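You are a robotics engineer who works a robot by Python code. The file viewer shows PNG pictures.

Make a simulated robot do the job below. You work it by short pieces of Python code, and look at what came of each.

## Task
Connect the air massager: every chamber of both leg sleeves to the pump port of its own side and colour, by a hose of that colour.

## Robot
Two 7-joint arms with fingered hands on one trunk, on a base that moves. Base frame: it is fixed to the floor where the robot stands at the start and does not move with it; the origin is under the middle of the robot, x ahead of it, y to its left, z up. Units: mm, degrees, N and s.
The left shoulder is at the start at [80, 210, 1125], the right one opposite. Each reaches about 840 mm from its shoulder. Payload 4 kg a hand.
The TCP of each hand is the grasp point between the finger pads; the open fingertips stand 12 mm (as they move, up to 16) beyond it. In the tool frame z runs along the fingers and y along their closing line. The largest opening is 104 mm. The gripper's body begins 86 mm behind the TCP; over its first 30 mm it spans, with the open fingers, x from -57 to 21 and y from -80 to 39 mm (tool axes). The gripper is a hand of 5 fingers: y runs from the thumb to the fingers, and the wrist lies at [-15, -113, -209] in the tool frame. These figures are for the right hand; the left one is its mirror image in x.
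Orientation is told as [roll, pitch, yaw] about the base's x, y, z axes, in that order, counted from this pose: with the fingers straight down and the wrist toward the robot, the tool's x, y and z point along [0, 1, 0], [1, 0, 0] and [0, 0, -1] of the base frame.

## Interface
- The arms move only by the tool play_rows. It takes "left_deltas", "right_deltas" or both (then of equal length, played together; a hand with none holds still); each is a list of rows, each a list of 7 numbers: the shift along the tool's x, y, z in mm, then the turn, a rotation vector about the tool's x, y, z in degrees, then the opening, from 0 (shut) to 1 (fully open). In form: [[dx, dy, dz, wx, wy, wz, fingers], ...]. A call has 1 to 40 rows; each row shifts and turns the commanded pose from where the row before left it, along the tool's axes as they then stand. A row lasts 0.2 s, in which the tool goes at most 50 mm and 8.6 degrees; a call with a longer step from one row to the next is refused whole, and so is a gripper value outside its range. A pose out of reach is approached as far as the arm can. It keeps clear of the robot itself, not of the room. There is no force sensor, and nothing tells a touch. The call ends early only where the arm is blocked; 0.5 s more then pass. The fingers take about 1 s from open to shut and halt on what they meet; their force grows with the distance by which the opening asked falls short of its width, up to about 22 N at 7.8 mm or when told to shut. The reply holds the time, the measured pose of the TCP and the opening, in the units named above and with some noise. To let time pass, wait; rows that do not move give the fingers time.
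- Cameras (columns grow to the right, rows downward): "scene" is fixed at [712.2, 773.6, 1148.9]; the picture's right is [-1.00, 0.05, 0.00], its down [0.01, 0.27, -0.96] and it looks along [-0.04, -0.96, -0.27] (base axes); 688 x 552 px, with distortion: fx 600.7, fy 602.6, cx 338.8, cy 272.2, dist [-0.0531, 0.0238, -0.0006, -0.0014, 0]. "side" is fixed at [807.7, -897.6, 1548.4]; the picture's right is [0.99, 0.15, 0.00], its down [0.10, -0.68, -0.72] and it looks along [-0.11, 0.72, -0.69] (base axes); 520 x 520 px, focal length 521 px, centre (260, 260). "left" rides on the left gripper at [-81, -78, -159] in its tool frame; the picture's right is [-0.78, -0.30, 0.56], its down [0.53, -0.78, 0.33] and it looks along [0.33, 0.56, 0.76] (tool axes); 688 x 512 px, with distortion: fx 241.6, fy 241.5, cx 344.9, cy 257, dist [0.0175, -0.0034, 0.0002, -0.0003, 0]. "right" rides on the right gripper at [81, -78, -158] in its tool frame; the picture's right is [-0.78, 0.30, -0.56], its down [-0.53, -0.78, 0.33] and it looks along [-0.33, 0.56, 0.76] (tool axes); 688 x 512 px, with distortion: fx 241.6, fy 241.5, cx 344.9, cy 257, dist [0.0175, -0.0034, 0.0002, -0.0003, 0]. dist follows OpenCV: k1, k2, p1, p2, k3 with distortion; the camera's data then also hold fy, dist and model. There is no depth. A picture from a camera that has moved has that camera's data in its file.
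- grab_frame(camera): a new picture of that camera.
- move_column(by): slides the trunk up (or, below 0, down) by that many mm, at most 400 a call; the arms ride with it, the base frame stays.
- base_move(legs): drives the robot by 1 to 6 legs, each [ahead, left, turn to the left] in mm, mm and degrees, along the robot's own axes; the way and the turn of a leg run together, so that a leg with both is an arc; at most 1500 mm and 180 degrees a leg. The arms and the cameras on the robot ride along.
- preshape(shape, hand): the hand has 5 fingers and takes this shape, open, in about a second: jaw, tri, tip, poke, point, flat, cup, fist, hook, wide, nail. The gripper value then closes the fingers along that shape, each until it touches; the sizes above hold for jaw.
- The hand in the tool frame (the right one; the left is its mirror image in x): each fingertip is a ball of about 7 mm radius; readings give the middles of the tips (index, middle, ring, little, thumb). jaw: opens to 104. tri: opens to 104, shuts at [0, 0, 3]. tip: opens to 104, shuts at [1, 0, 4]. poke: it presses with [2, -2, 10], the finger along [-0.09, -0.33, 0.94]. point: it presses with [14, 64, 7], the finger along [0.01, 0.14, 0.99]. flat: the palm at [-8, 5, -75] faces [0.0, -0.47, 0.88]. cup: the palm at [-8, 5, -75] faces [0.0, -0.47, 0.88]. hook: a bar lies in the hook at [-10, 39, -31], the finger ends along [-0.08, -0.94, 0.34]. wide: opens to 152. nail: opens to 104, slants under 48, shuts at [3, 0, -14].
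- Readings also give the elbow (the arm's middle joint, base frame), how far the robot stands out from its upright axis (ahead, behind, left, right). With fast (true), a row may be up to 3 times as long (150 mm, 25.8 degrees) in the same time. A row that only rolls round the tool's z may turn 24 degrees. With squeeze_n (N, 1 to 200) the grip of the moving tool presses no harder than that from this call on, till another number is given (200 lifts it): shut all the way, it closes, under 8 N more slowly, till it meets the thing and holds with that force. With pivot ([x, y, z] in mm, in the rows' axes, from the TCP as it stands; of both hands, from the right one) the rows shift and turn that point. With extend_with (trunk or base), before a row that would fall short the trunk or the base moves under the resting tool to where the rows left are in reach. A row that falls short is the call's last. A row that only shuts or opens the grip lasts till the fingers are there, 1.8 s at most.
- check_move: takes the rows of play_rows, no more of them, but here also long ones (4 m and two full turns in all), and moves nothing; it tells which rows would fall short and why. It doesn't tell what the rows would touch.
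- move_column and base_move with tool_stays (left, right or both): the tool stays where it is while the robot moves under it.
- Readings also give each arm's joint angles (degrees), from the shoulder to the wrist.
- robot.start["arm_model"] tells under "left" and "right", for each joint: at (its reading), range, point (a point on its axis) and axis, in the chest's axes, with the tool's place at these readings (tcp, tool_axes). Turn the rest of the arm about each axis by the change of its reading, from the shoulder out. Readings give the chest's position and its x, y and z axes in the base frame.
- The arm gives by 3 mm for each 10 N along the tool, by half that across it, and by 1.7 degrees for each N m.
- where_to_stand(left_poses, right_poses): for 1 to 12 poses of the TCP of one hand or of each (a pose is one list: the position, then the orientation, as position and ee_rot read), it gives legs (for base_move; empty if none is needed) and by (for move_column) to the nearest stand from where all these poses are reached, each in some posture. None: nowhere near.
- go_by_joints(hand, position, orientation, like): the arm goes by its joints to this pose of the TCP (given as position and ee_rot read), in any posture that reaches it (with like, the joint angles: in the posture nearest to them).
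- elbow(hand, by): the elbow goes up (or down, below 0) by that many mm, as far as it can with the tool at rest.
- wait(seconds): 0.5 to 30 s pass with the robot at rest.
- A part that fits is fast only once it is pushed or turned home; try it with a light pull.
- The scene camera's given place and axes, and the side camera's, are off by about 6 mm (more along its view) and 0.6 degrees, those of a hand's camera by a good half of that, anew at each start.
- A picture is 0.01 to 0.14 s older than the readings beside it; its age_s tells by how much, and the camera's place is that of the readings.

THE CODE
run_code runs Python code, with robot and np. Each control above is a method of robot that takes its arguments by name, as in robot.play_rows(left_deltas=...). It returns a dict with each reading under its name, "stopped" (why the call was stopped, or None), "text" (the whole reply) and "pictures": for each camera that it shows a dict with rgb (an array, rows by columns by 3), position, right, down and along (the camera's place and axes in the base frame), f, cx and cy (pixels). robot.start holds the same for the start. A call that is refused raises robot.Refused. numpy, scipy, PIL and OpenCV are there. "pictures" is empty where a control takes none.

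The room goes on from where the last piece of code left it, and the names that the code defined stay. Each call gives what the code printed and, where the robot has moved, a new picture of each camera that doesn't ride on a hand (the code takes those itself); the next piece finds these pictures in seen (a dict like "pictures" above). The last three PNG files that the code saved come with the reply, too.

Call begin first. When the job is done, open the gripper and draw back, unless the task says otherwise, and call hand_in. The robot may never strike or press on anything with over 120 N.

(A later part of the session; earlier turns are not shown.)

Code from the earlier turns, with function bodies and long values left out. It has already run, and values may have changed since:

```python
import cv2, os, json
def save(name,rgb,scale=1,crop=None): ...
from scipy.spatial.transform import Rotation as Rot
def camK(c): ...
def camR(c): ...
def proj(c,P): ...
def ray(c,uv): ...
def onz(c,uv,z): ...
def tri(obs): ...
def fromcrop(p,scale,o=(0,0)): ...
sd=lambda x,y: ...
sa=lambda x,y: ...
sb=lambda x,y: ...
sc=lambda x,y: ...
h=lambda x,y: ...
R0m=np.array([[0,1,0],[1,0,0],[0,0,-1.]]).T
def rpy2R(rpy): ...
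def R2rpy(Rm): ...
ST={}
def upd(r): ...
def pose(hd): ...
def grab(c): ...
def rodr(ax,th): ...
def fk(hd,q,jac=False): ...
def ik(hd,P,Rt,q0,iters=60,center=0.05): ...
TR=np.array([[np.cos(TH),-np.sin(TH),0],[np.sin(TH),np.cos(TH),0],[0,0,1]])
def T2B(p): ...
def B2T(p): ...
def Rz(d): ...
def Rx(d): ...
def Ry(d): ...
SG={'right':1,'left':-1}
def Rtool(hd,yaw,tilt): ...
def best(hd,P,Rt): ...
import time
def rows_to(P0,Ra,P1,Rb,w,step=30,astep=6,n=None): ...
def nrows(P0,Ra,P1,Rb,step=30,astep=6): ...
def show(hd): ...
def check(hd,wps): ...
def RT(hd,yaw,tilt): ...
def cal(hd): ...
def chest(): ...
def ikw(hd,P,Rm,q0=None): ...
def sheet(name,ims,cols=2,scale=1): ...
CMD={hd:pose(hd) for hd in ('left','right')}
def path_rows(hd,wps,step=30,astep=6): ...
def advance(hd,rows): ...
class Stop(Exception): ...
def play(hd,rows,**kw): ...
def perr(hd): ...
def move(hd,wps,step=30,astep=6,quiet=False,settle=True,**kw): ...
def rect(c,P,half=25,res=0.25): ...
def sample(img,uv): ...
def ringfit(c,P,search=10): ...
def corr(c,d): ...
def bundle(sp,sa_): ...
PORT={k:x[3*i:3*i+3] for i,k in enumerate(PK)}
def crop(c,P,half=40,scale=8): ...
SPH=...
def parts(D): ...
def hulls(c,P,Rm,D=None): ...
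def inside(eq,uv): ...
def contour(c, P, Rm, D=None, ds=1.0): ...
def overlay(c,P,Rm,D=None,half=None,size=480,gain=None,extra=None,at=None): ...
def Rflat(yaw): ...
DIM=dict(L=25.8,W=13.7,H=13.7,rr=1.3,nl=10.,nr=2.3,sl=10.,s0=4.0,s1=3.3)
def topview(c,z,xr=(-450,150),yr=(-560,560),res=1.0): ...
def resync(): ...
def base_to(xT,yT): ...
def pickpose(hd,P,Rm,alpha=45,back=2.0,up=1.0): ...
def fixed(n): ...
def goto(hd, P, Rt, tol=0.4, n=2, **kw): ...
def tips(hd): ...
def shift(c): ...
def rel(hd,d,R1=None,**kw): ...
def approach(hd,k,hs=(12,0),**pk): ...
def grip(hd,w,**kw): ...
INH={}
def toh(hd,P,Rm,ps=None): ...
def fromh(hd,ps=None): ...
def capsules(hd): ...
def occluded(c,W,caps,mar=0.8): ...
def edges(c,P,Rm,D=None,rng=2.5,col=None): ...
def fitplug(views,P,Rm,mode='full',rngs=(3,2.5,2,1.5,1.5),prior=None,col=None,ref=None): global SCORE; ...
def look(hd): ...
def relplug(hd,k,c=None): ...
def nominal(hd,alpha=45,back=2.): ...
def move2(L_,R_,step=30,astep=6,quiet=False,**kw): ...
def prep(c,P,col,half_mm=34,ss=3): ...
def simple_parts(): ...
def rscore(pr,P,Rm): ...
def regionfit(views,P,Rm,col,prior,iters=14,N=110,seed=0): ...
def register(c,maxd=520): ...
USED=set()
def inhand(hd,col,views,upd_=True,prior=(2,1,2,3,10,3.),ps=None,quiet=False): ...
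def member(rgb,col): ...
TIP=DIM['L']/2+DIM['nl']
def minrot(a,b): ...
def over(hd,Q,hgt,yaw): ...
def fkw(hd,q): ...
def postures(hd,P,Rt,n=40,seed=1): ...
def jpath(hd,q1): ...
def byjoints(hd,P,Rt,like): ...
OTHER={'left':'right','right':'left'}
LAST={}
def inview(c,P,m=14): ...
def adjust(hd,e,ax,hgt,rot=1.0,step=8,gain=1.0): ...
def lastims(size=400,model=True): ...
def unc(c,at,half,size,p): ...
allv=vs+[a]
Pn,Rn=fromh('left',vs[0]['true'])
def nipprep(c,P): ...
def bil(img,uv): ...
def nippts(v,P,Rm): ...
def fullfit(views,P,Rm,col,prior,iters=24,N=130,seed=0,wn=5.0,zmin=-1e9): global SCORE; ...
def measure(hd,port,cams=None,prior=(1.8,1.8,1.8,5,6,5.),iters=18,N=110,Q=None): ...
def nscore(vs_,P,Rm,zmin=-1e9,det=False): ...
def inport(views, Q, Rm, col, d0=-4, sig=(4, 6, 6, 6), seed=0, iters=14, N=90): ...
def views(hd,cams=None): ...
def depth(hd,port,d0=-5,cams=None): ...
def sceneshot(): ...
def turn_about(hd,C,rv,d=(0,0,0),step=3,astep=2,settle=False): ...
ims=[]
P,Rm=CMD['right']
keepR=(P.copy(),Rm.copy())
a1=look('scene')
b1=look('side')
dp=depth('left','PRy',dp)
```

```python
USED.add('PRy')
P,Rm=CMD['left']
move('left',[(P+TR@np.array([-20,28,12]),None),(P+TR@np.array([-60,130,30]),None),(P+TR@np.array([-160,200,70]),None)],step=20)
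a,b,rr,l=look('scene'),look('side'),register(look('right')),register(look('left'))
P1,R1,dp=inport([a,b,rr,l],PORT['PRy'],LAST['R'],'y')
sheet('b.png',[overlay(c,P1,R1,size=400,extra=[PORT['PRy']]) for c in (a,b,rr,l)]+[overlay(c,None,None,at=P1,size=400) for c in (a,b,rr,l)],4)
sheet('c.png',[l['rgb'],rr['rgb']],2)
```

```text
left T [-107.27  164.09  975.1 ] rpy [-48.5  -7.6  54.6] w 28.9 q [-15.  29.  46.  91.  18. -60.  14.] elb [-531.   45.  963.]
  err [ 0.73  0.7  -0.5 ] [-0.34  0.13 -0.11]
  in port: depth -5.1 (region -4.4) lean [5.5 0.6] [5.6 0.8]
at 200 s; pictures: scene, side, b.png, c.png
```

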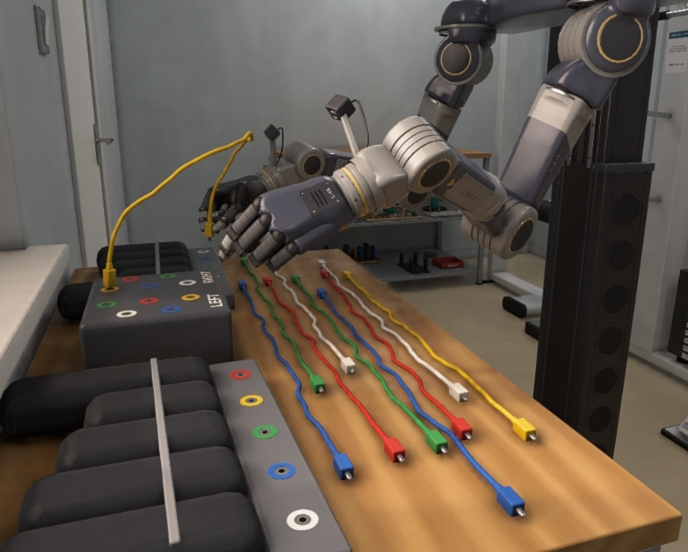

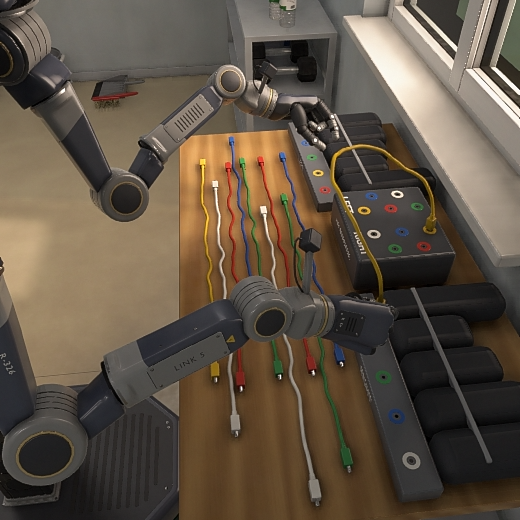

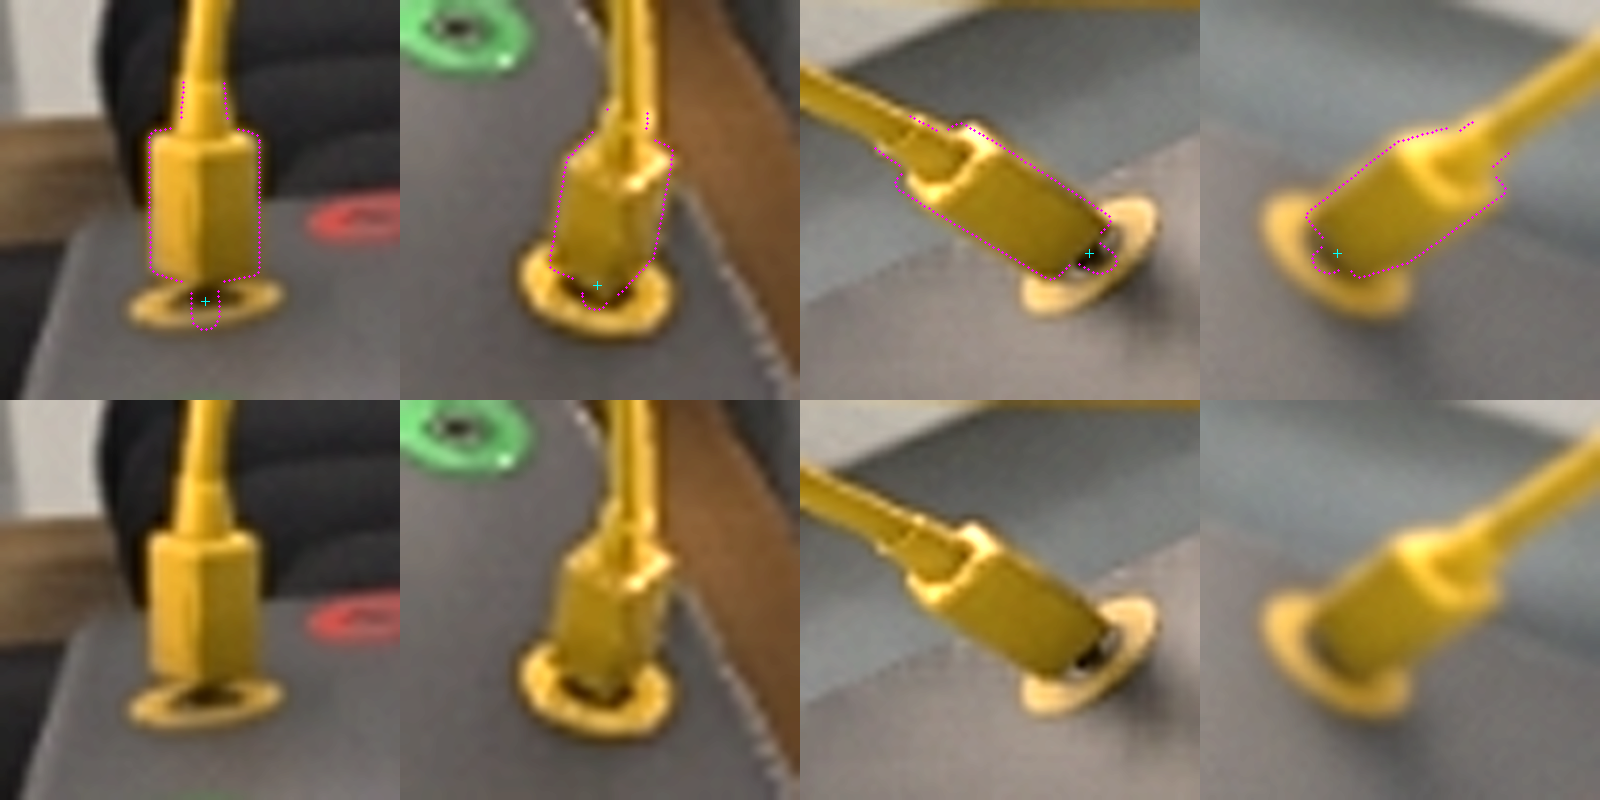

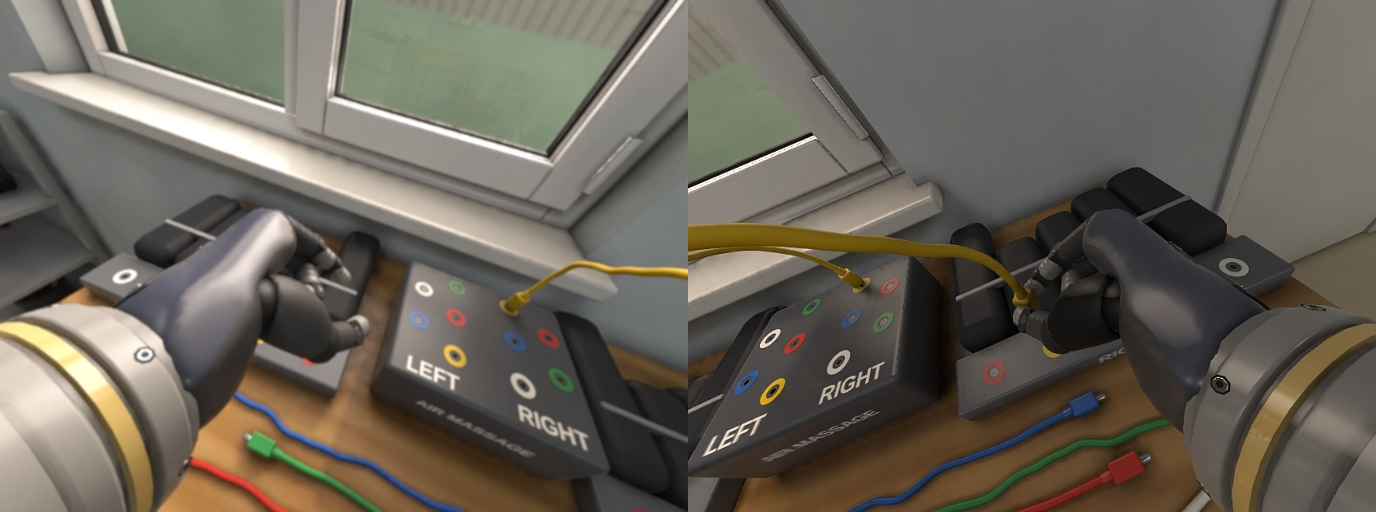

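```python
CAMT={}
for hd in CMD:
    c=look(hd); p,r_=pose(hd); CAMT[hd]=(r_.T@(c['position']-p),camR(c)@r_); CAMT[hd+'c']={k:c[k] for k in ('f','fy','cx','cy','dist')}
HS=np.array([[0,18,0,13],[0,-18,0,13],[0,-35,-35,14],[3,32,-35,16],[-20,25,-42,22],[-42,15,-55,22],[0,-48,-75,20],[0,22,-80,22],[-38,15,-85,24],[-15,-15,-105,42],[-15,-55,-135,42],[-15,-78,-162,45],[-15,-113,-209,55],[83,-82,-165,24],[45,-88,-172,15]],float)
def spheres(hd,P,Rm):
    s=HS.copy(); s[:,0]*=SG[hd]; return P+s[:,:3]@Rm.T,s[:,3]
BOXES=[((-435,-530,700),(230,530,806)),((-85,-112,800),(95,110,886)),((-132,-505,800),(-78,-148,830)),((-135,150,800),(-72,510,831)),((-78,-500,800),(200,-140,875)),((-78,145,800),(200,505,875)),((150,-330,880),(400,900,960)),((225,-900,0),(400,900,2000))]
OBST=[]   # extra spheres (table frame), e.g. hoses
def clearance(C,r,extra=()):
    Ct=B2T(C); d=np.full(len(C),1e9)
    for lo,hi in BOXES:
        d=np.minimum(d,np.linalg.norm(np.maximum(0,np.maximum(np.array(lo)-Ct,Ct-np.array(hi))),axis=1)-r)
    for C2,r2 in extra:
        if len(C2): d=np.minimum(d,(np.linalg.norm(C[:,None]-C2[None],axis=2)-r[:,None]-r2[None]).min(1))
    return d
def armspheres(hd,q):
    p,r_,pts=fkw(hd,q); t=np.linspace(0,1,5)[:,None]
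    return np.r_[pts[3]+t*(pts[5]-pts[3]),pts[1]+t[1:4]*(pts[3]-pts[1])],np.array([60,48,45,45,50,55,50,50.])
def camat(hd,P,Rm):
    c=dict(CAMT[hd+'c']); c['position']=P+Rm@CAMT[hd][0]; c['right'],c['down'],c['along']=CAMT[hd][1]@Rm.T; return c
def seg_clear(a,b,C,r):
    d=b-a; L_=np.linalg.norm(d); d=d/L_; s=np.clip((C-a)@d,0,L_); return (np.linalg.norm(C-a-s[:,None]*d,axis=1)-r)
def plan_obs(hd,Q,az,other_pose,el=22,dist=130,n=6000,seed=0,mar=18,azw=25):
    oh=OTHER[hd]; rs=np.random.RandomState(seed)
    qo=ikw(oh,*other_pose,ST[oh+'_joint angles'])[0]
    ex=[spheres(oh,*other_pose),armspheres(oh,qo)]+[(T2B(o[0]),o[1]) for o in OBST]
    Rc=CMD[hd][1]; out=[]; T_=Q+[0,0,8]
    for i in range(n):
        a_=az+rs.randn()*azw; e_=el+rs.randn()*9; d_=dist+abs(rs.randn())*130
        if e_<8 or e_>42: continue
        cp=T_+d_*TR@np.array([np.cos(np.radians(e_))*np.cos(np.radians(a_)),np.cos(np.radians(e_))*np.sin(np.radians(a_)),np.sin(np.radians(e_))])
        Rm=TR@Rz(-SG[hd]*rs.uniform(-95,40))@Ry(rs.uniform(-95,10))@Rx(-SG[hd]*rs.uniform(-70,50))@R0m
        P=cp-Rm@CAMT[hd][0]; X=CAMT[hd][1]@Rm.T@(T_-cp)
        if X[2]<=0 or abs(X[0]/X[2])>1.1 or abs(X[1]/X[2])>0.8: continue
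        C,r=spheres(hd,P,Rm)
        if seg_clear(cp,T_,C[:-2],r[:-2]).min()<14: continue
        cl=clearance(C,r,ex).min()
        if cl<mar: continue
        ln=cp+np.linspace(0,0.9,12)[:,None]*(Q-cp)
        if clearance(ln,np.zeros(12)).min()<1.5: continue
        ang=np.degrees(Rot.from_matrix(Rm@Rc.T).magnitude())
        out.append((d_/60+((a_-az)/azw)**2+((e_-el)/10)**2+ang/70-min(cl,40)/30,P,Rm,(round(a_),round(e_),round(d_),round(cl))))
    out.sort(key=lambda a:a[0]); good=[]
    for sc_,P,Rm,info in out[:60]:
        q,e,m,el_=ikw(hd,P,Rm,ST[hd+'_joint angles'])
        if e>1 or m<8 or q[1]<8: continue
        if clearance(*armspheres(hd,q),ex).min()<20: continue
        good.append((P,Rm,info,q))
        if len(good)>=4: break
    for g in good: print('obs',B2T(g[0]).round(),(R2rpy(TR.T@g[1])).round(),g[2],g[3].round())
    return good
vs=[rr,a,l]
PR_=fullfit([c for c in vs if inview(c,pose('right')[0])],*fromh('right',rr['true']),'y',(2,2,2,5,8,5.)); INH['right']=toh('right',*PR_,rr['true']); print(INH['right'],PR_[1][:,2]@TR)
G=plan_obs('left',PORT['SRy'],100,over('right',PORT['SRy'],0,-50))
sheet('b.png',[overlay(c,*PR_,size=400) for c in (rr,a)],2)
```

```text
(array([ 0.79, -0.53,  3.74]), array([[ 0.6 ,  0.05, -0.8 ],
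       [-0.09,  1.  ,  0.  ],
       [ 0.8 ,  0.07,  0.6 ]])) [ 0.03 -0.01 -1.  ]
obs [ -14. -199.  939.] [ 35. -48. -87.] (115, 29, 201, 38) [ -13.   58.   26.   13.   82.  -55. -137.]
obs [  -8. -142.  959.] [ 38. -51. -90.] (106, 25, 253, 46) [  -6.   60.   27.   11.   81.  -65. -138.]
obs [ -49. -158.  958.] [ 26. -66. -75.] (122, 23, 236, 38) [ -18.   45.   38.   32.   90.  -65. -129.]
obs [ -40. -165.  975.] [ 40. -57. -93.] (115, 26, 245, 56) [ -13.   50.   28.   29.   86.  -66. -130.]
at 200 s; pictures: b.png
```

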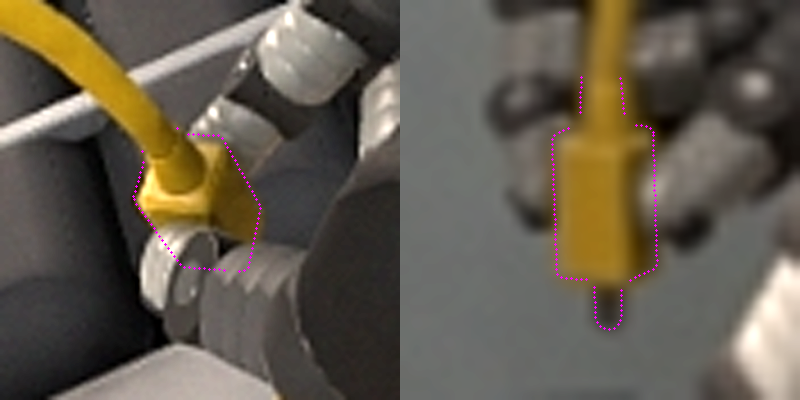

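```python
def over(hd,Q,hgt,yaw,lean=0,laz=0):
    a,b=INH[hd]; Rn=RT(hd,yaw,-45)
    n=TR@np.array([-np.sin(np.radians(lean))*np.cos(np.radians(laz)),-np.sin(np.radians(lean))*np.sin(np.radians(laz)),-np.cos(np.radians(lean))])
    Rt=minrot(Rn@b[:,2],n)@Rn
    return np.array(Q)+[0,0,hgt]-Rt@(a+TIP*b[:,2]),Rt
ims=[]
def snap(): ims.append(grab('scene')['rgb'][60:380,:330])
move('right',[over('right',PORT['SRy']+TR@np.array([40,-20,0]),85,-45,25,-25)],step=15,astep=4); snap()
move('right',[over('right',PORT['SRy'],40,-50,12,-30)],step=10,astep=3); snap()
move('right',[over('right',PORT['SRy'],25,-50,6,-30)],step=10,astep=2); snap()
move('right',[over('right',PORT['SRy'],20,-50,3,-30)],step=10,astep=2); upd(robot.wait(seconds=1.5)); snap()
sheet('b.png',ims,4)
```

```text
right T [ -59.12 -281.31  936.3 ] rpy [ 43.1  23.1 -34.2] w 7.9 q [ 31.  49. -52.  72.  31. -65.  92.] elb [-479. -454. 1028.]
  err [0.41 1.55 0.98] [ 0.17 -0.04  0.15]
right T [-105.11 -258.39  892.1 ] rpy [ 48.6  11.5 -36.8] w 10.6 q [ 36.  30. -60.  85.   2. -55. 104.] elb [-551. -432.  970.]
  err [1.38 0.87 1.76] [-0.05 -0.28  0.26]
right T [-106.35 -256.41  878.9 ] rpy [ 50.8   5.7 -35.9] w 10.6 q [ 38.  26. -62.  84.  -8. -48. 106.] elb [-572. -420.  958.]
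  err [ 0.64 -0.07  0.29] [ 0.09 -0.12  0.09]
right T [-108.27 -255.07  874.3 ] rpy [ 51.9   3.  -35.8] w 10.6 q [ 38.  24. -63.  84. -13. -44. 108.] elb [-580. -414.  954.]
  err [ 1.62 -0.54 -0.05] [ 0.   -0.18  0.27]
at 211 s; pictures: scene, side, b.png
```

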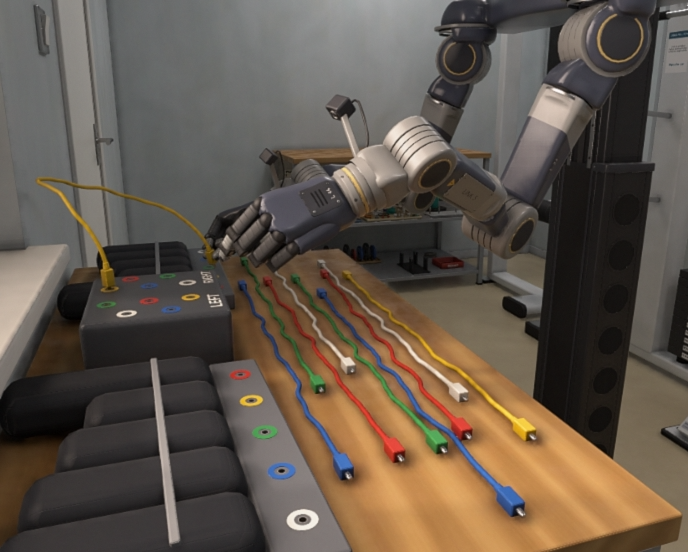

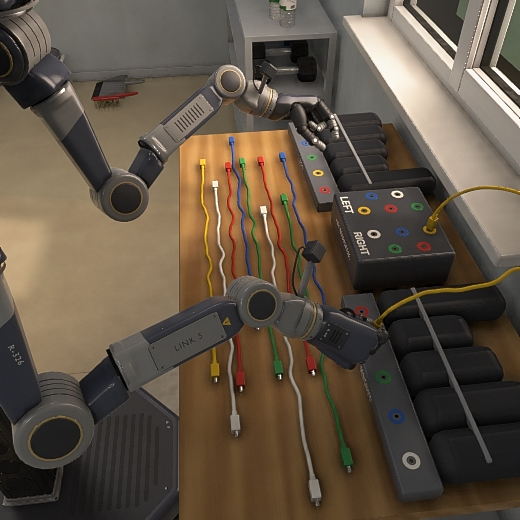

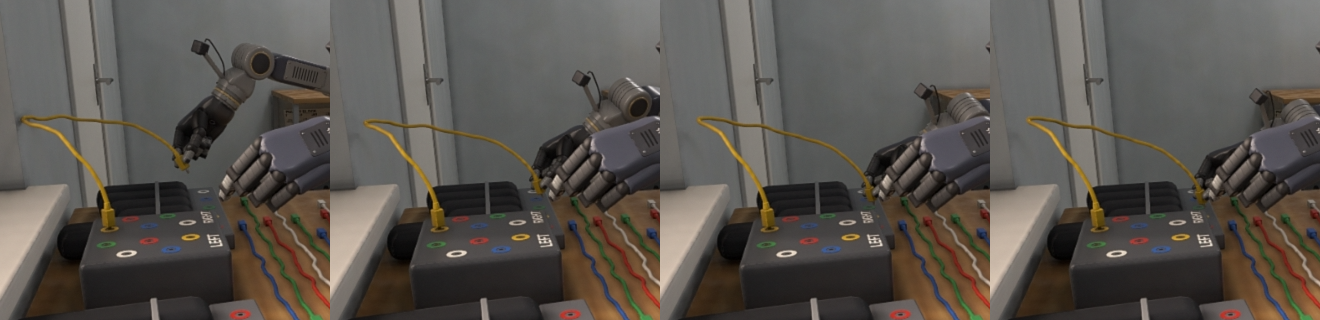

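```python
from scipy.spatial.transform import Slerp
def pathclear(hd,wps,other=None,verbose=True):
    oh=OTHER[hd]; op=other or CMD[oh]
    ex=[spheres(oh,*op),armspheres(oh,ST[oh+'_joint angles'])]+[(T2B(o[0]),o[1]) for o in OBST]
    P,Rm=CMD[hd]; q=np.array(ST[hd+'_joint angles']); worst=(1e9,);c,A=chest(); qm=1e9; q2m=1e9
    for P1,R1 in wps:
        R1=Rm if R1 is None else R1; n=nrows(P,Rm,P1,R1,25,7); sl=Slerp([0,1],Rot.from_matrix([Rm,R1]))
        for t in np.linspace(0,1,n+1)[1:]:
            p=P+t*(P1-P); r_=sl(t).as_matrix(); q,e,m,el=ik(hd,A.T@(p-c),A.T@r_,q,6,center=0)
            C,r=spheres(hd,p,r_); C2,r2=armspheres(hd,q); d=clearance(np.r_[C,C2],np.r_[r,r2],ex); qm=min(qm,m); q2m=min(q2m,q[1])
            if d.min()<worst[0]: worst=(round(d.min()),int(d.argmin()),B2T(p).round())
        P,Rm=P1,R1
    if verbose: print(' clearance',worst,'joint margin %.0f q2min %.0f'%(qm,q2m),'q end',q.round())
    return worst[0]
G=plan_obs('left',PORT['SRy'],115,over('right',PORT['SRy'],0,-50),n=12000)
for g in G:
    w=[(T2B((-150,100,1030)),None),(g[0]+TR@np.array([-40,60,50]),g[1]),(g[0],g[1])]
    pathclear('left',w); print(check('left',w)[:150])
```

```text
obs [ -56. -208.  948.] [ 24. -71. -69.] (137, 22, 189, 37) [ -27.   46.   50.   26.   93.  -62. -141.]
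obs [ -63. -167.  965.] [ 38. -69. -90.] (123, 20, 234, 41) [ -17.   46.   39.   27.   91.  -72. -135.]
obs [ -43. -173.  937.] [ 49. -37. -91.] (122, 23, 222, 38) [ -16.   41.   13.   45.   81.  -48. -130.]
obs [ -37. -218.  941.] [ 30. -72. -68.] (143, 22, 154, 25) [ -26.   50.   60.   15.   94.  -61. -158.]
 clearance (37, 10, array([ -56., -208.,  948.])) joint margin 24 q2min 11 q end [ -22.   43.   28.   26.  113.  -58. -143.]
every row is in reach
left fingertips at the last pose, as now bent (base frame): [[956.0, -275.0, 969.0], [914.0, -237.0, 961.0], [914.0, -218.0, 962
 clearance (41, 6, array([ -63., -167.,  965.])) joint margin 25 q2min 12 q end [ -14.   45.   29.   27.  100.  -69. -136.]
every row is in reach
left fingertips at the last pose, as now bent (base frame): [[937.0, -240.0, 986.0], [900.0, -195.0, 978.0], [903.0, -177.0, 981
 clearance (38, 2, array([ -43., -173.,  937.])) joint margin 39 q2min 16 q end [ -17.   41.   17.   45.   78.  -49. -130.]
every row is in reach
left fingertips at the last pose, as now bent (base frame): [[961.0, -249.0, 949.0], [919.0, -213.0, 966.0], [919.0, -199.0, 978
 clearance (25, 10, array([ -37., -218.,  941.])) joint margin 12 q2min 12 q end [ -22.   47.   26.   15.  127.  -57. -160.]
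every row is in reach
left fingertips at the last pose, as now bent (base frame): [[978.0, -279.0, 963.0], [931.0, -246.0, 952.0], [929.0, -228.0, 954
at 218 s; pictures: scene, side
```

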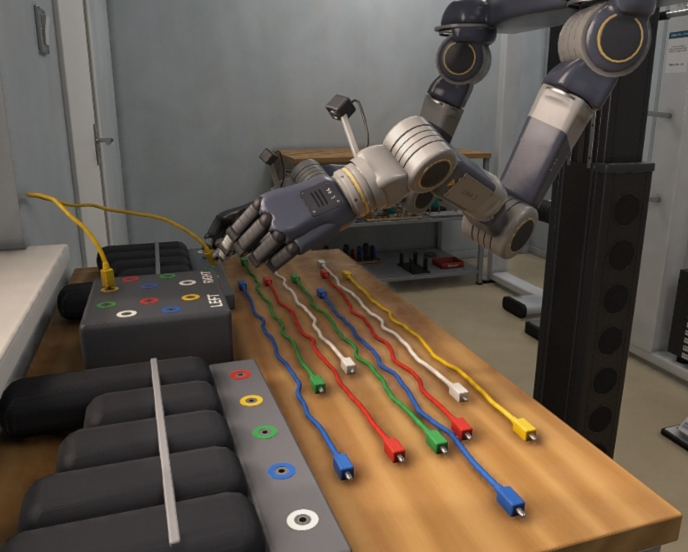

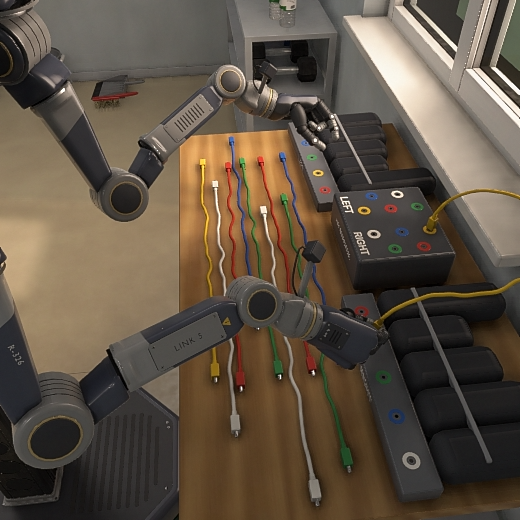

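```python
g=G[2]; OBS_SR=(g[0],g[1])
move('left',[(T2B((-150,100,1030)),None),(g[0]+TR@np.array([-40,60,50]),g[1]),(g[0],g[1])],step=35,astep=7)
e,ax=measure('right','SRy',['right','left','scene'],prior=(2,2,2,6,10,6.),iters=22)
sheet('b.png',lastims(480),3); sheet('c.png',[c['rgb'] for c in LAST['views'][:2]],2)
```

```text
left T [ -43.31 -172.97  939.6 ] rpy [ 48.8 -36.7 -76.6] w 28.9 q [ -18.   40.   18.   48.   77.  -50. -129.] elb [-491.   28.  992.]
  err [ 0.74  0.14 -2.81] [ 0.11  0.17 -0.01]
SRy tip [-13.  -11.8  29.5] lean [-34.9 -27.2] | inh [2.4 1.4 3.3] al -12 nip [ 1.9  6.1 14. ] reg [2, 2, 0] w 8.4 lag [ 1.7 -0.6 -0.2]
at 229 s; pictures: scene, side, b.png, c.png
```

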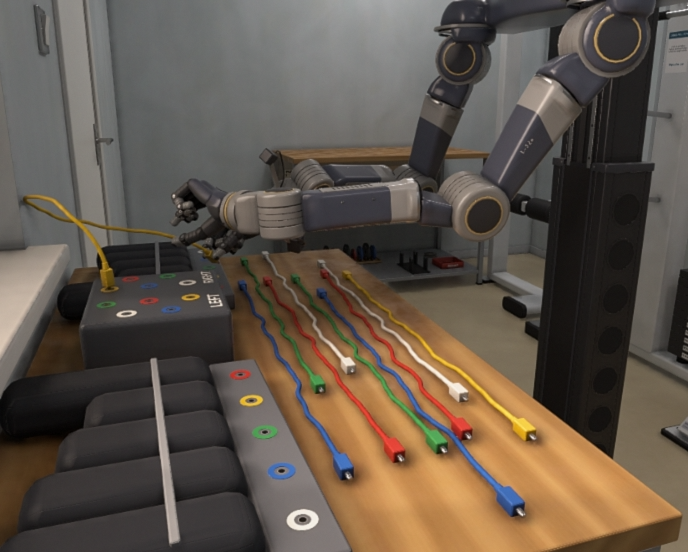

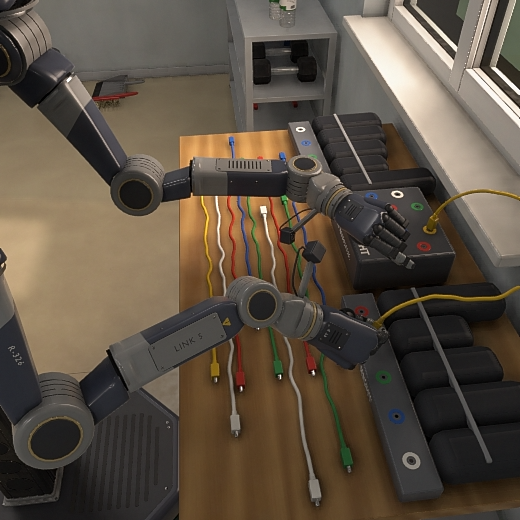

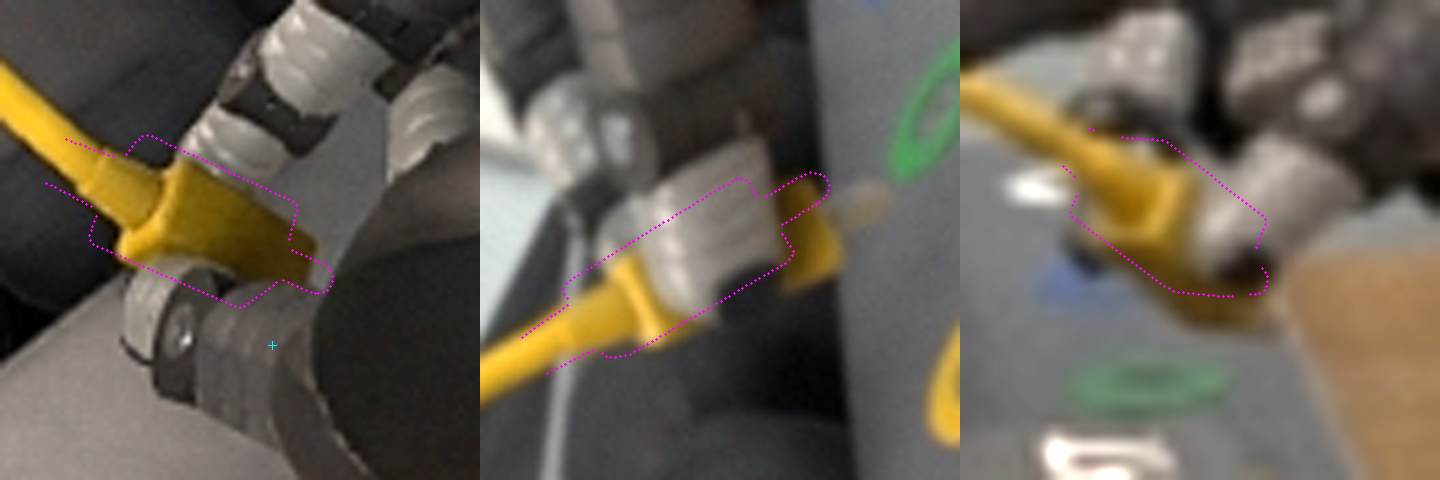

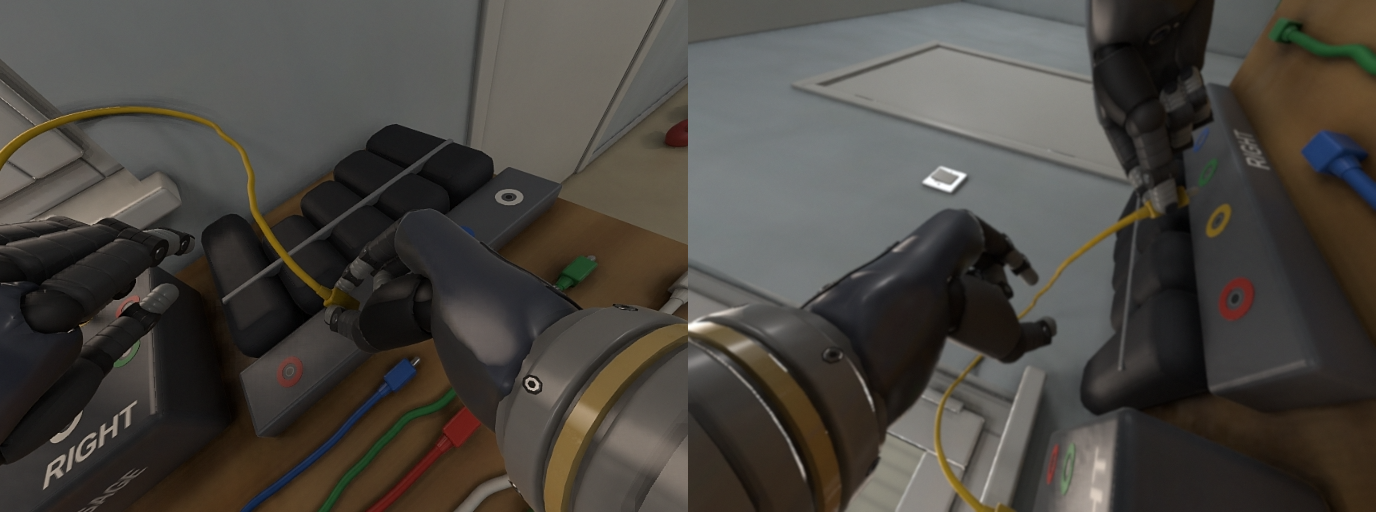

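```python
vs=LAST['views']; Q=PORT['SRy']; print(ST['right_fingertips'])
def refit(hd,port,vs,alphas,backs=(3,),prior=(2.5,1.5,2.5,4,8,4.)):
    ps=next((c.get('true') for c in vs if c['hand']==hd),None); col=port[2]; res=[]
    p_,r_=ps or pose(hd); pr=None
    for al in alphas:
        for bk in backs:
            a,b=nominal(hd,al,bk); P,Rm=p_+r_@a,r_@b
            if pr is None: pr=[prep(c,P,col) for c in vs]
            res.append((rscore(pr,P,Rm),al,bk,P,Rm))
    res.sort(key=lambda a:-a[0]); print([(round(r[0]),r[1],r[2]) for r in res[:4]])
    P,Rm=fullfit(vs,res[0][3],res[0][4],col,prior,iters=16,N=90,zmin=PORT[port][2]-0.3)
    INH[hd]=toh(hd,P,Rm,ps); e=P+TIP*Rm[:,2]-PORT[port]; a,b=INH[hd]; n=b[:,2]
    print('%s tip'%port,(e@TR).round(1),'lean',np.degrees(np.arcsin((Rm[:,2]@TR)[:2])).round(1),'| inh',a.round(1),'al %.0f'%np.degrees(np.arctan2(n[2],-SG[hd]*n[0])),'nip',SCORE)
    LAST.update(views=vs,P=P,R=Rm,e=e,port=port); return e,Rm[:,2]
e,ax=refit('right','SRy',vs,range(-30,50,5),(0,3,6,9))
sheet('b.png',lastims(480),3)
```

```text
[[2.2, 12.6, 4.1], [-7.9, -1.7, -58.9], [-24.5, -5.8, -66.4], [-38.1, -6.7, -70.6], [1.0, -11.8, 3.4]]
[(688, -10, 0), (682, -10, 3), (681, -5, 0), (681, -5, 3)]
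SRy tip [-13.1 -11.7  29.5] lean [-38.7 -28. ] | inh [2.3 1.6 3.6] al -13 nip [4.1 6.2 5.7]
at 229 s; pictures: b.png
```

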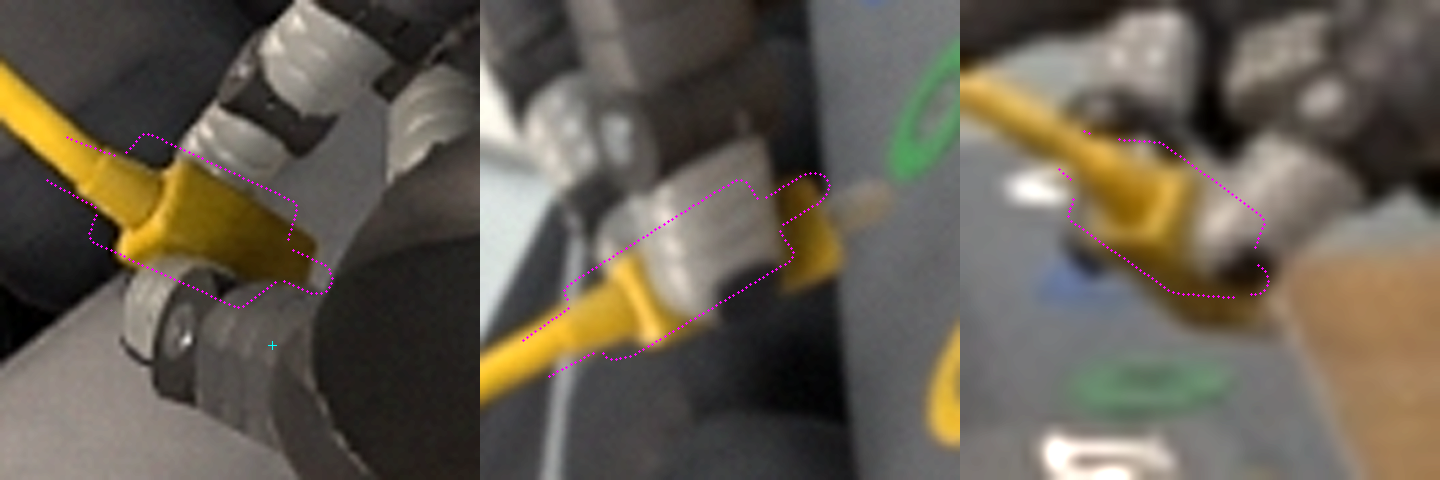

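```python
def lastpx(i,p,size=480):
    c=vs[i]; at=LAST['P']+8*LAST['R'][:,2]; dist=(at-c['position'])@camR(c)[2]; half=int(max(14,36*c['f']/dist)); return c,unc(c,at,half,size,p)
A_,e1=tri([lastpx(0,(92,172)),lastpx(1,(565-480,333)),lastpx(2,(1100-960,160))]); print(B2T(A_),e1)   # top of the strain relief
B_,e2=tri([lastpx(0,(148,207)),lastpx(1,(635-480,303)),lastpx(2,(1145-960,208))]); print(B2T(B_),e2)  # rear face centre
c,uv=lastpx(1,(878-480,203)); v=ray(c,uv)[0]
n0=(B_-A_)/np.linalg.norm(B_-A_)
ts=np.arange(150,300,0.1); pts=c['position']+ts[:,None]*v; d=np.linalg.norm(pts-B_,axis=1); 
i=np.where(np.abs(np.diff(np.sign(d-33.5)))>0)[0]; print([B2T(pts[j]) for j in i],n0@TR)
T_=min((pts[j] for j in i),key=lambda p:-((p-B_)@n0)); n=(T_-B_)/np.linalg.norm(T_-B_)
Rm=minrot(LAST['R'][:,2],n)@LAST['R']; Pm=B_+12.9*n
P2,R2=fitplug(vs,Pm,Rm,prior=np.array([1,1,1,3,3,5.]),col='y',rngs=(2,1.5,1.25)); print(SCORE,toh('right',P2,R2,vs[0]['true']),(P2+TIP*R2[:,2]-Q)@TR)
pr=[prep(c,Pm,'y') for c in vs]; print([round(rscore([v],P2,R2)) for v in pr],[round(rscore([v],LAST['P'],LAST['R'])) for v in pr])
sheet('b.png',[overlay(c,P2,R2,size=400) for c in vs]+[cv2.resize(np.repeat(((v['s']+1)*127).astype(np.uint8)[...,None],3,2),(400,400)) for v in pr],3)
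```

```text
[ -94.61 -246.23  884.77] [array([-0. ,  0.1]), array([-0.1, -0.2]), array([-0.1,  0.1])]
[-100.54 -249.62  876.89] [array([0.3, 0.7]), array([0.2, 0.1]), array([-0.3, -0.3])]
[array([-128.6 , -243.02,  859.81]), array([-118.02, -263.11,  851.73])] [-0.57 -0.32 -0.76]
[(59, 0.81), (85, 0.76), (28, 0.86)] (array([-3.25,  0.25,  4.95]), array([[-0.07, -0.04, -1.  ],
       [ 0.01,  1.  , -0.04],
       [ 1.  , -0.01, -0.07]])) [-14.67  -9.57  21.82]
[374, 235, 73] [394, 179, 112]
at 229 s; pictures: b.png
```

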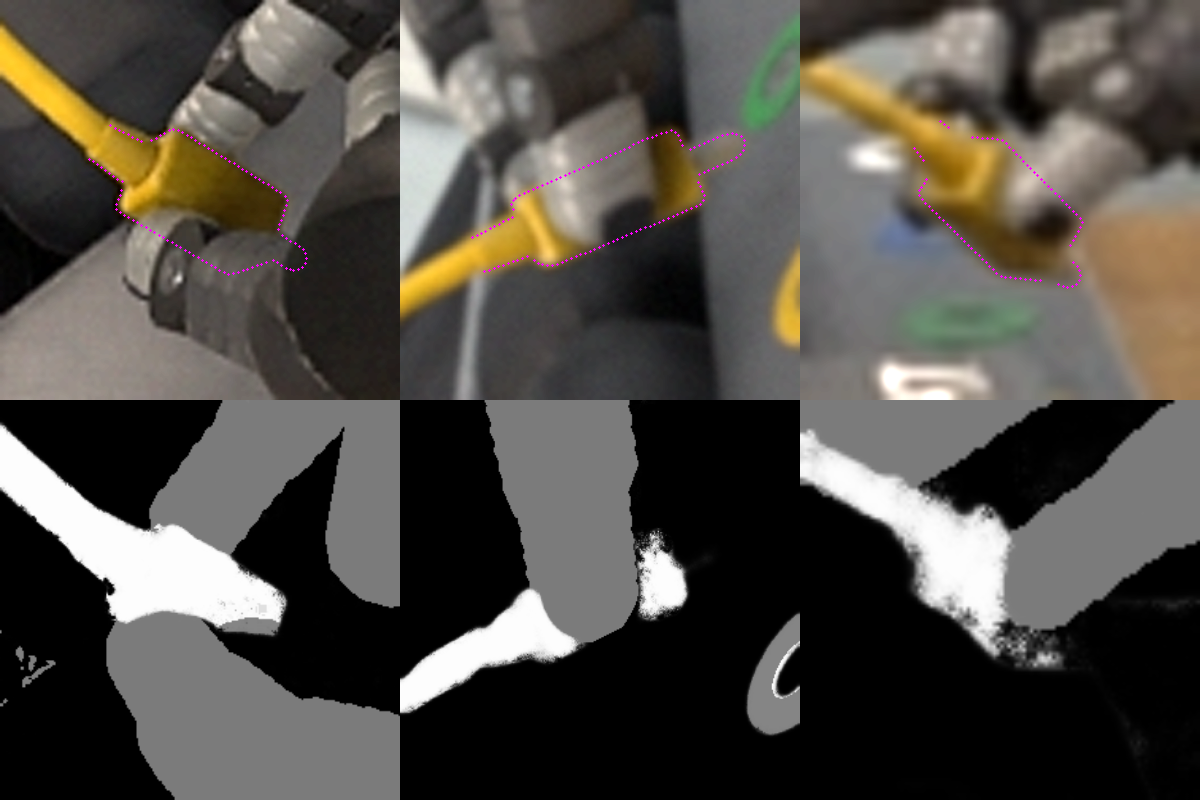

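```python
def _edges():
    D=DIM; hs=np.array([D['H']/2,D['W']/2,D['L']/2])-D['rr']; pts=[];dirs=[];n1=[];n2=[];I=np.eye(3)
    for k in range(3):
        i,j=[a for a in range(3) if a!=k]
        for si in(-1,1):
            for sj in(-1,1):
                for t in (np.linspace(-.92,.92,10) if k==2 else np.linspace(-.8,.8,5)):
                    pts.append(si*hs[i]*I[i]+sj*hs[j]*I[j]+t*hs[k]*I[k]); dirs.append(I[k]); n1.append(si*I[i]); n2.append(sj*I[j])
    return map(np.array,(pts,dirs,n1,n2))
EP,ED,EN1,EN2=_edges()
def eprep(c,P,col):
    v=prep(c,P,col,half_mm=44,ss=3); half=v['n']//6
    im,o=crop(c,P,half,3); v['sq']=np.sqrt(im.astype(np.float32)); v['valid']=im.sum(2)>0
    n=v['n']; occ=np.zeros((n,n),np.uint8); tp=lambda q:((q-v['o']+0.5)*3-0.5); dep=np.full((n,n),1e9,np.float32)
    for a,b,r in c.get('caps',[]):
        for t in np.linspace(0,1,max(2,int(np.linalg.norm(b-a)/3))):
            q=a+t*(b-a); dq=np.linalg.norm(q-c['position']); Xq=(q-c['position'])@camR(c).T
            if Xq[2]>20 and np.hypot(Xq[0],Xq[1])<2*Xq[2] and dq<np.linalg.norm(P-c['position'])+30:
                occ[:]=0; cv2.fillConvexPoly(occ,cv2.convexHull(np.clip(tp(proj(c,q+SPH*r)),-5000,5000).astype(np.int32)),1)
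                dep=np.where(occ>0,np.minimum(dep,dq-0.5*r),dep)
    dep[~v['valid']]=0
    if col=='w':
        x_=im.astype(np.float32); mx=x_.max(2); mem=np.clip((0.42-(mx-x_.min(2))/(mx+10))/0.15,0,1)*np.clip((x_.min(2)-45)/45,0,1)
    else: mem=np.clip(member(im,col)/0.15+0.7,0,1)
    v.update(dep=dep.astype(np.float32),mem=mem.astype(np.float32),c=c,col=col,mpp=((P-c['position'])@camR(c)[2])/c['f'],Rc=camR(c))
    return v
def _uv(v,W):
    c=v['c']; X=(W-c['position'])@v['Rc'].T; x=X[...,0]/X[...,2]; y=X[...,1]/X[...,2]; r2=x*x+y*y; d=v['d']; K=v['K']
    k=1+d[0]*r2+d[1]*r2**2; xd=x*k+2*d[2]*x*y+d[3]*(r2+2*x*x); yd=y*k+d[2]*(r2+2*y*y)+2*d[3]*x*y
    return np.stack([(K[0,0]*xd+K[0,2]-v['o'][0]+.5)*3-.5,(K[1,1]*yd+K[1,2]-v['o'][1]+.5)*3-.5],-1).astype(np.float32)
def _lk(img,uv,mode=cv2.INTER_LINEAR): return cv2.remap(img,uv[...,0].copy(),uv[...,1].copy(),mode,borderMode=cv2.BORDER_REPLICATE)
def _un(x): return x/(np.linalg.norm(x,axis=-1,keepdims=True)+1e-9)
def escore(v,Ps,Rs,dl=0.75,zmin=-1e9,det=False):
    D=DIM; N=len(Ps); cp=np.einsum('nij,ni->nj',Rs,v['c']['position']-Ps); vd=_un(cp)   # toward camera, plug frame
    f1=vd@EN1.T; f2=vd@EN2.T; sil=(f1*f2<0)
    nr=_un(np.cross(ED[None],vd[:,None])); nr*=np.sign((nr*(EN1+EN2)[None]).sum(2))[...,None]
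    pt=EP[None]+D['rr']*nr; w=np.sqrt(np.clip(1-(vd@ED.T)**2,0,1))*sil
    z=np.array([0,0,1.]); s=_un(np.cross(z[None],vd)); sn=np.sqrt(1-vd[:,2]**2); f=np.cross(vd,s); f*=np.sign(f[:,2:3])
    # box points hidden by / merging with the hose or nipple
    lat=np.abs((pt*s[:,None]).sum(2)); rear=(EP[:,2]<-D['L']/2+2)[None]&(np.abs(ED[:,2])<.5)[None]; front=(EP[:,2]>D['L']/2-2)[None]&(np.abs(ED[:,2])<.5)[None]
    w=w*~(rear&(lat<D['s0']+.6))*~(front&(lat<D['nr']+.4))
    ts=np.array([2.5,4.5,6.5,8.5]); sg=np.array([1,-1.]); rad=D['s0']+(D['s1']-D['s0'])*ts/D['sl']
    p2=(-(D['L']/2+ts)[None,:,None,None]*z+(rad[None,:,None,None]*sg[None,None,:,None])*s[:,None,None]).reshape(N,-1,3); n2=(np.ones((1,4,1,1))*sg[None,None,:,None]*s[:,None,None]).reshape(N,-1,3)
    hid=6.0*np.abs(vd[:,2])/sn; w2=np.repeat(np.clip(ts[None]-hid[:,None]+.5,0,1),2,1)*sn[:,None]*0.8
    tn=np.array([2.2,3.6,5,6.4,7.7]); p3=((D['L']/2+tn)[None,:,None,None]*z+D['nr']*sg[None,None,:,None]*s[:,None,None]).reshape(N,-1,3); n3=(np.ones((1,5,1,1))*sg[None,None,:,None]*s[:,None,None]).reshape(N,-1,3)
    hid=8.0*np.abs(vd[:,2])/sn; w3=np.repeat(np.clip(tn[None]-hid[:,None]+.5,0,1),2,1)
    aa=np.radians([-60,-25,25,60]); n4=np.cos(aa)[None,:,None]*f[:,None]+np.sin(aa)[None,:,None]*s[:,None]; p4=(TIP-D['nr'])*z+D['nr']*n4; w4=np.clip(D['nl']-hid,0,1)[:,None]*np.ones((1,4))
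    nb=pt.shape[1]+p2.shape[1]
    pt=np.concatenate([pt,p2,p3,p4],1); nr=np.concatenate([nr,n2,n3,n4],1); w=np.concatenate([w,w2,1.3*w3,1.3*w4],1)
    W=Ps[:,None]+np.einsum('nij,nkj->nki',Rs,pt); NW=np.einsum('nij,nkj->nki',Rs,nr)
    u0=_uv(v,W); un=_un(_uv(v,W+0.5*NW)-u0); dpx=np.full(pt.shape[1],dl*3,np.float32); dpx[nb:]=min(dl*3,max(2.2,3*1.6/v['mpp']))
    d=_lk(v['sq'],u0+dpx[None,:,None]*un)-_lk(v['sq'],u0-dpx[None,:,None]*un); lum=d.mean(2)
    g=np.tanh(np.sqrt(0.7*lum**2+((d-lum[...,None])**2).mean(2)*1.5)/(1.8*(dl/0.75)**0.5))
    mi=_lk(v['mem'],u0-4.0*un); mo=_lk(v['mem'],u0+7.0*un)
    g[:,:nb]*=((0.15+0.85*mi)*((1-0.35*mo) if v['col']!='w' else np.where(lum<0,1,0.6)))[:,:nb]; g[:,nb:]*=np.where(lum[:,nb:]>0,1,0.6)
    vis=(_lk(v['dep'],u0,cv2.INTER_NEAREST)>np.linalg.norm(W-v['c']['position'],axis=2))&(W[...,2]>zmin)
    sc_=w*vis*(g-0.42)
    if det: return [round(float(a),1) for a in (sc_[0,:nb].sum(),(w*vis)[0,:nb].sum(),sc_[0,nb:].sum(),(w*vis)[0,nb:].sum())]
    return sc_.sum(1)*min(1.3,1.2/v['mpp'])**0.5
def cem(ev,mk,sig,zmin,iters=22,N=220,seed=0,wp=0.35,start=None):
    rs=np.random.RandomState(seed); sig=np.array(sig,float); mu=np.zeros(len(sig)) if start is None else start; C=np.diag(sig**2)
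    for it in range(iters):
        dl=max(0.75,2.2-it*0.16); U=rs.multivariate_normal(mu,C,N); U[0]=mu; Ps,Rs=mk(U)
        sc_=sum(escore(v,Ps,Rs,dl,zmin) for v in ev)-wp*((U/sig)**2).sum(1)
        E=U[np.argsort(-sc_)[:N//9]]; dd=E-mu; mu=E.mean(0); C=0.35*C+0.65*(dd.T@dd/len(E))+np.diag((0.01*sig)**2)
    Ps,Rs=mk(mu[None]); return float(sum(escore(v,Ps,Rs,0.75,zmin) for v in ev)[0]-wp*((mu/sig)**2).sum()),Ps[0],Rs[0],mu
def efit(views,P,Rm,col,prior,zmin=-1e9,seeds=(0,1),ev=None):
    ev=ev or [eprep(c,P,col) for c in views]
    mk=lambda U:(P+U[:,:3]@Rm.T,Rm@Rot.from_rotvec(np.radians(U[:,3:])).as_matrix())
    res=sorted((cem(ev,mk,prior,zmin,seed=s) for s in seeds),key=lambda a:-a[0]); sc_,P2,R2,_=res[0]
    global SCORE
    SCORE=[escore(v,P2[None],R2[None],0.75,zmin,True) for v in ev]
    LAST['spread']=max(np.linalg.norm(r[1]+TIP*r[2][:,2]-P2-TIP*R2[:,2]) for r in res); LAST['score']=sc_
    return P2,R2
P_true=(P2,R2)
t0=time.time()
a_,b_=nominal('right',10,2); p_,r_=vs[0]['true']
P3,R3=efit(vs,p_+r_@a_,r_@b_,'y',(3,2,3,5,15,5),seeds=(0,1,2)); print((P3+TIP*R3[:,2]-Q)@TR,toh('right',P3,R3,vs[0]['true'])[0],SCORE,LAST['spread'],time.time()-t0)
ims=[overlay(c,P3,R3,size=400) for c in vs]+[np.zeros((400,400,3),np.uint8)]
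for vv,nm in ((allv,'all'),(allv[:3],'no scene'),(allv[:2],'hands'),([allv[0],allv[3]],'own+scene')):
    P4,R4=efit(vv,Pn,Rn,'y',(2.5,2.5,2.5,7,8,7.)); print(nm,(P4+TIP*R4[:,2]-PORT['PRy'])@TR,np.degrees(R4[:,2]@TR)[:2],SCORE,LAST['spread'])
    if nm=='all': ims+=[overlay(c,P4,R4,size=400) for c in vv]
sheet('b.png',ims,4)
```

```text
[-14.68  -9.81  22.56] [-2.79  0.56  4.61] [[7.7, 22.4, -4.1, 15.6], [-0.4, 24.4, -5.6, 18.2], [3.4, 22.0, -0.3, 10.4]] 1.1533265754587982 6.205339670181274
all [ 4.03  0.99 -0.32] [ 0.84 -1.56] [[0.8, 14.6, 0.0, 0.0], [6.7, 22.8, 7.7, 14.1], [3.9, 22.9, 3.5, 10.4], [-0.2, 4.2, 5.1, 11.7]] 0.014530655117019101
no scene [ 4.06  1.   -0.34] [ 0.81 -1.58] [[0.8, 14.6, 0.0, 0.0], [6.7, 22.8, 7.7, 14.1], [3.9, 22.9, 3.6, 10.4]] 0.014809518256602592
hands [ 2.06 -0.22  0.08] [-2.07 -3.4 ] [[0.8, 15.5, 0.0, 0.0], [7.4, 23.3, 8.4, 15.5]] 0.04449896914943741
own+scene [ 4.1   1.37 -0.66] [ 2.5  -0.11] [[1.3, 14.5, 0.0, 0.0], [-0.2, 4.0, 5.7, 13.0]] 0.008437368890483575
at 229 s; pictures: b.png
```

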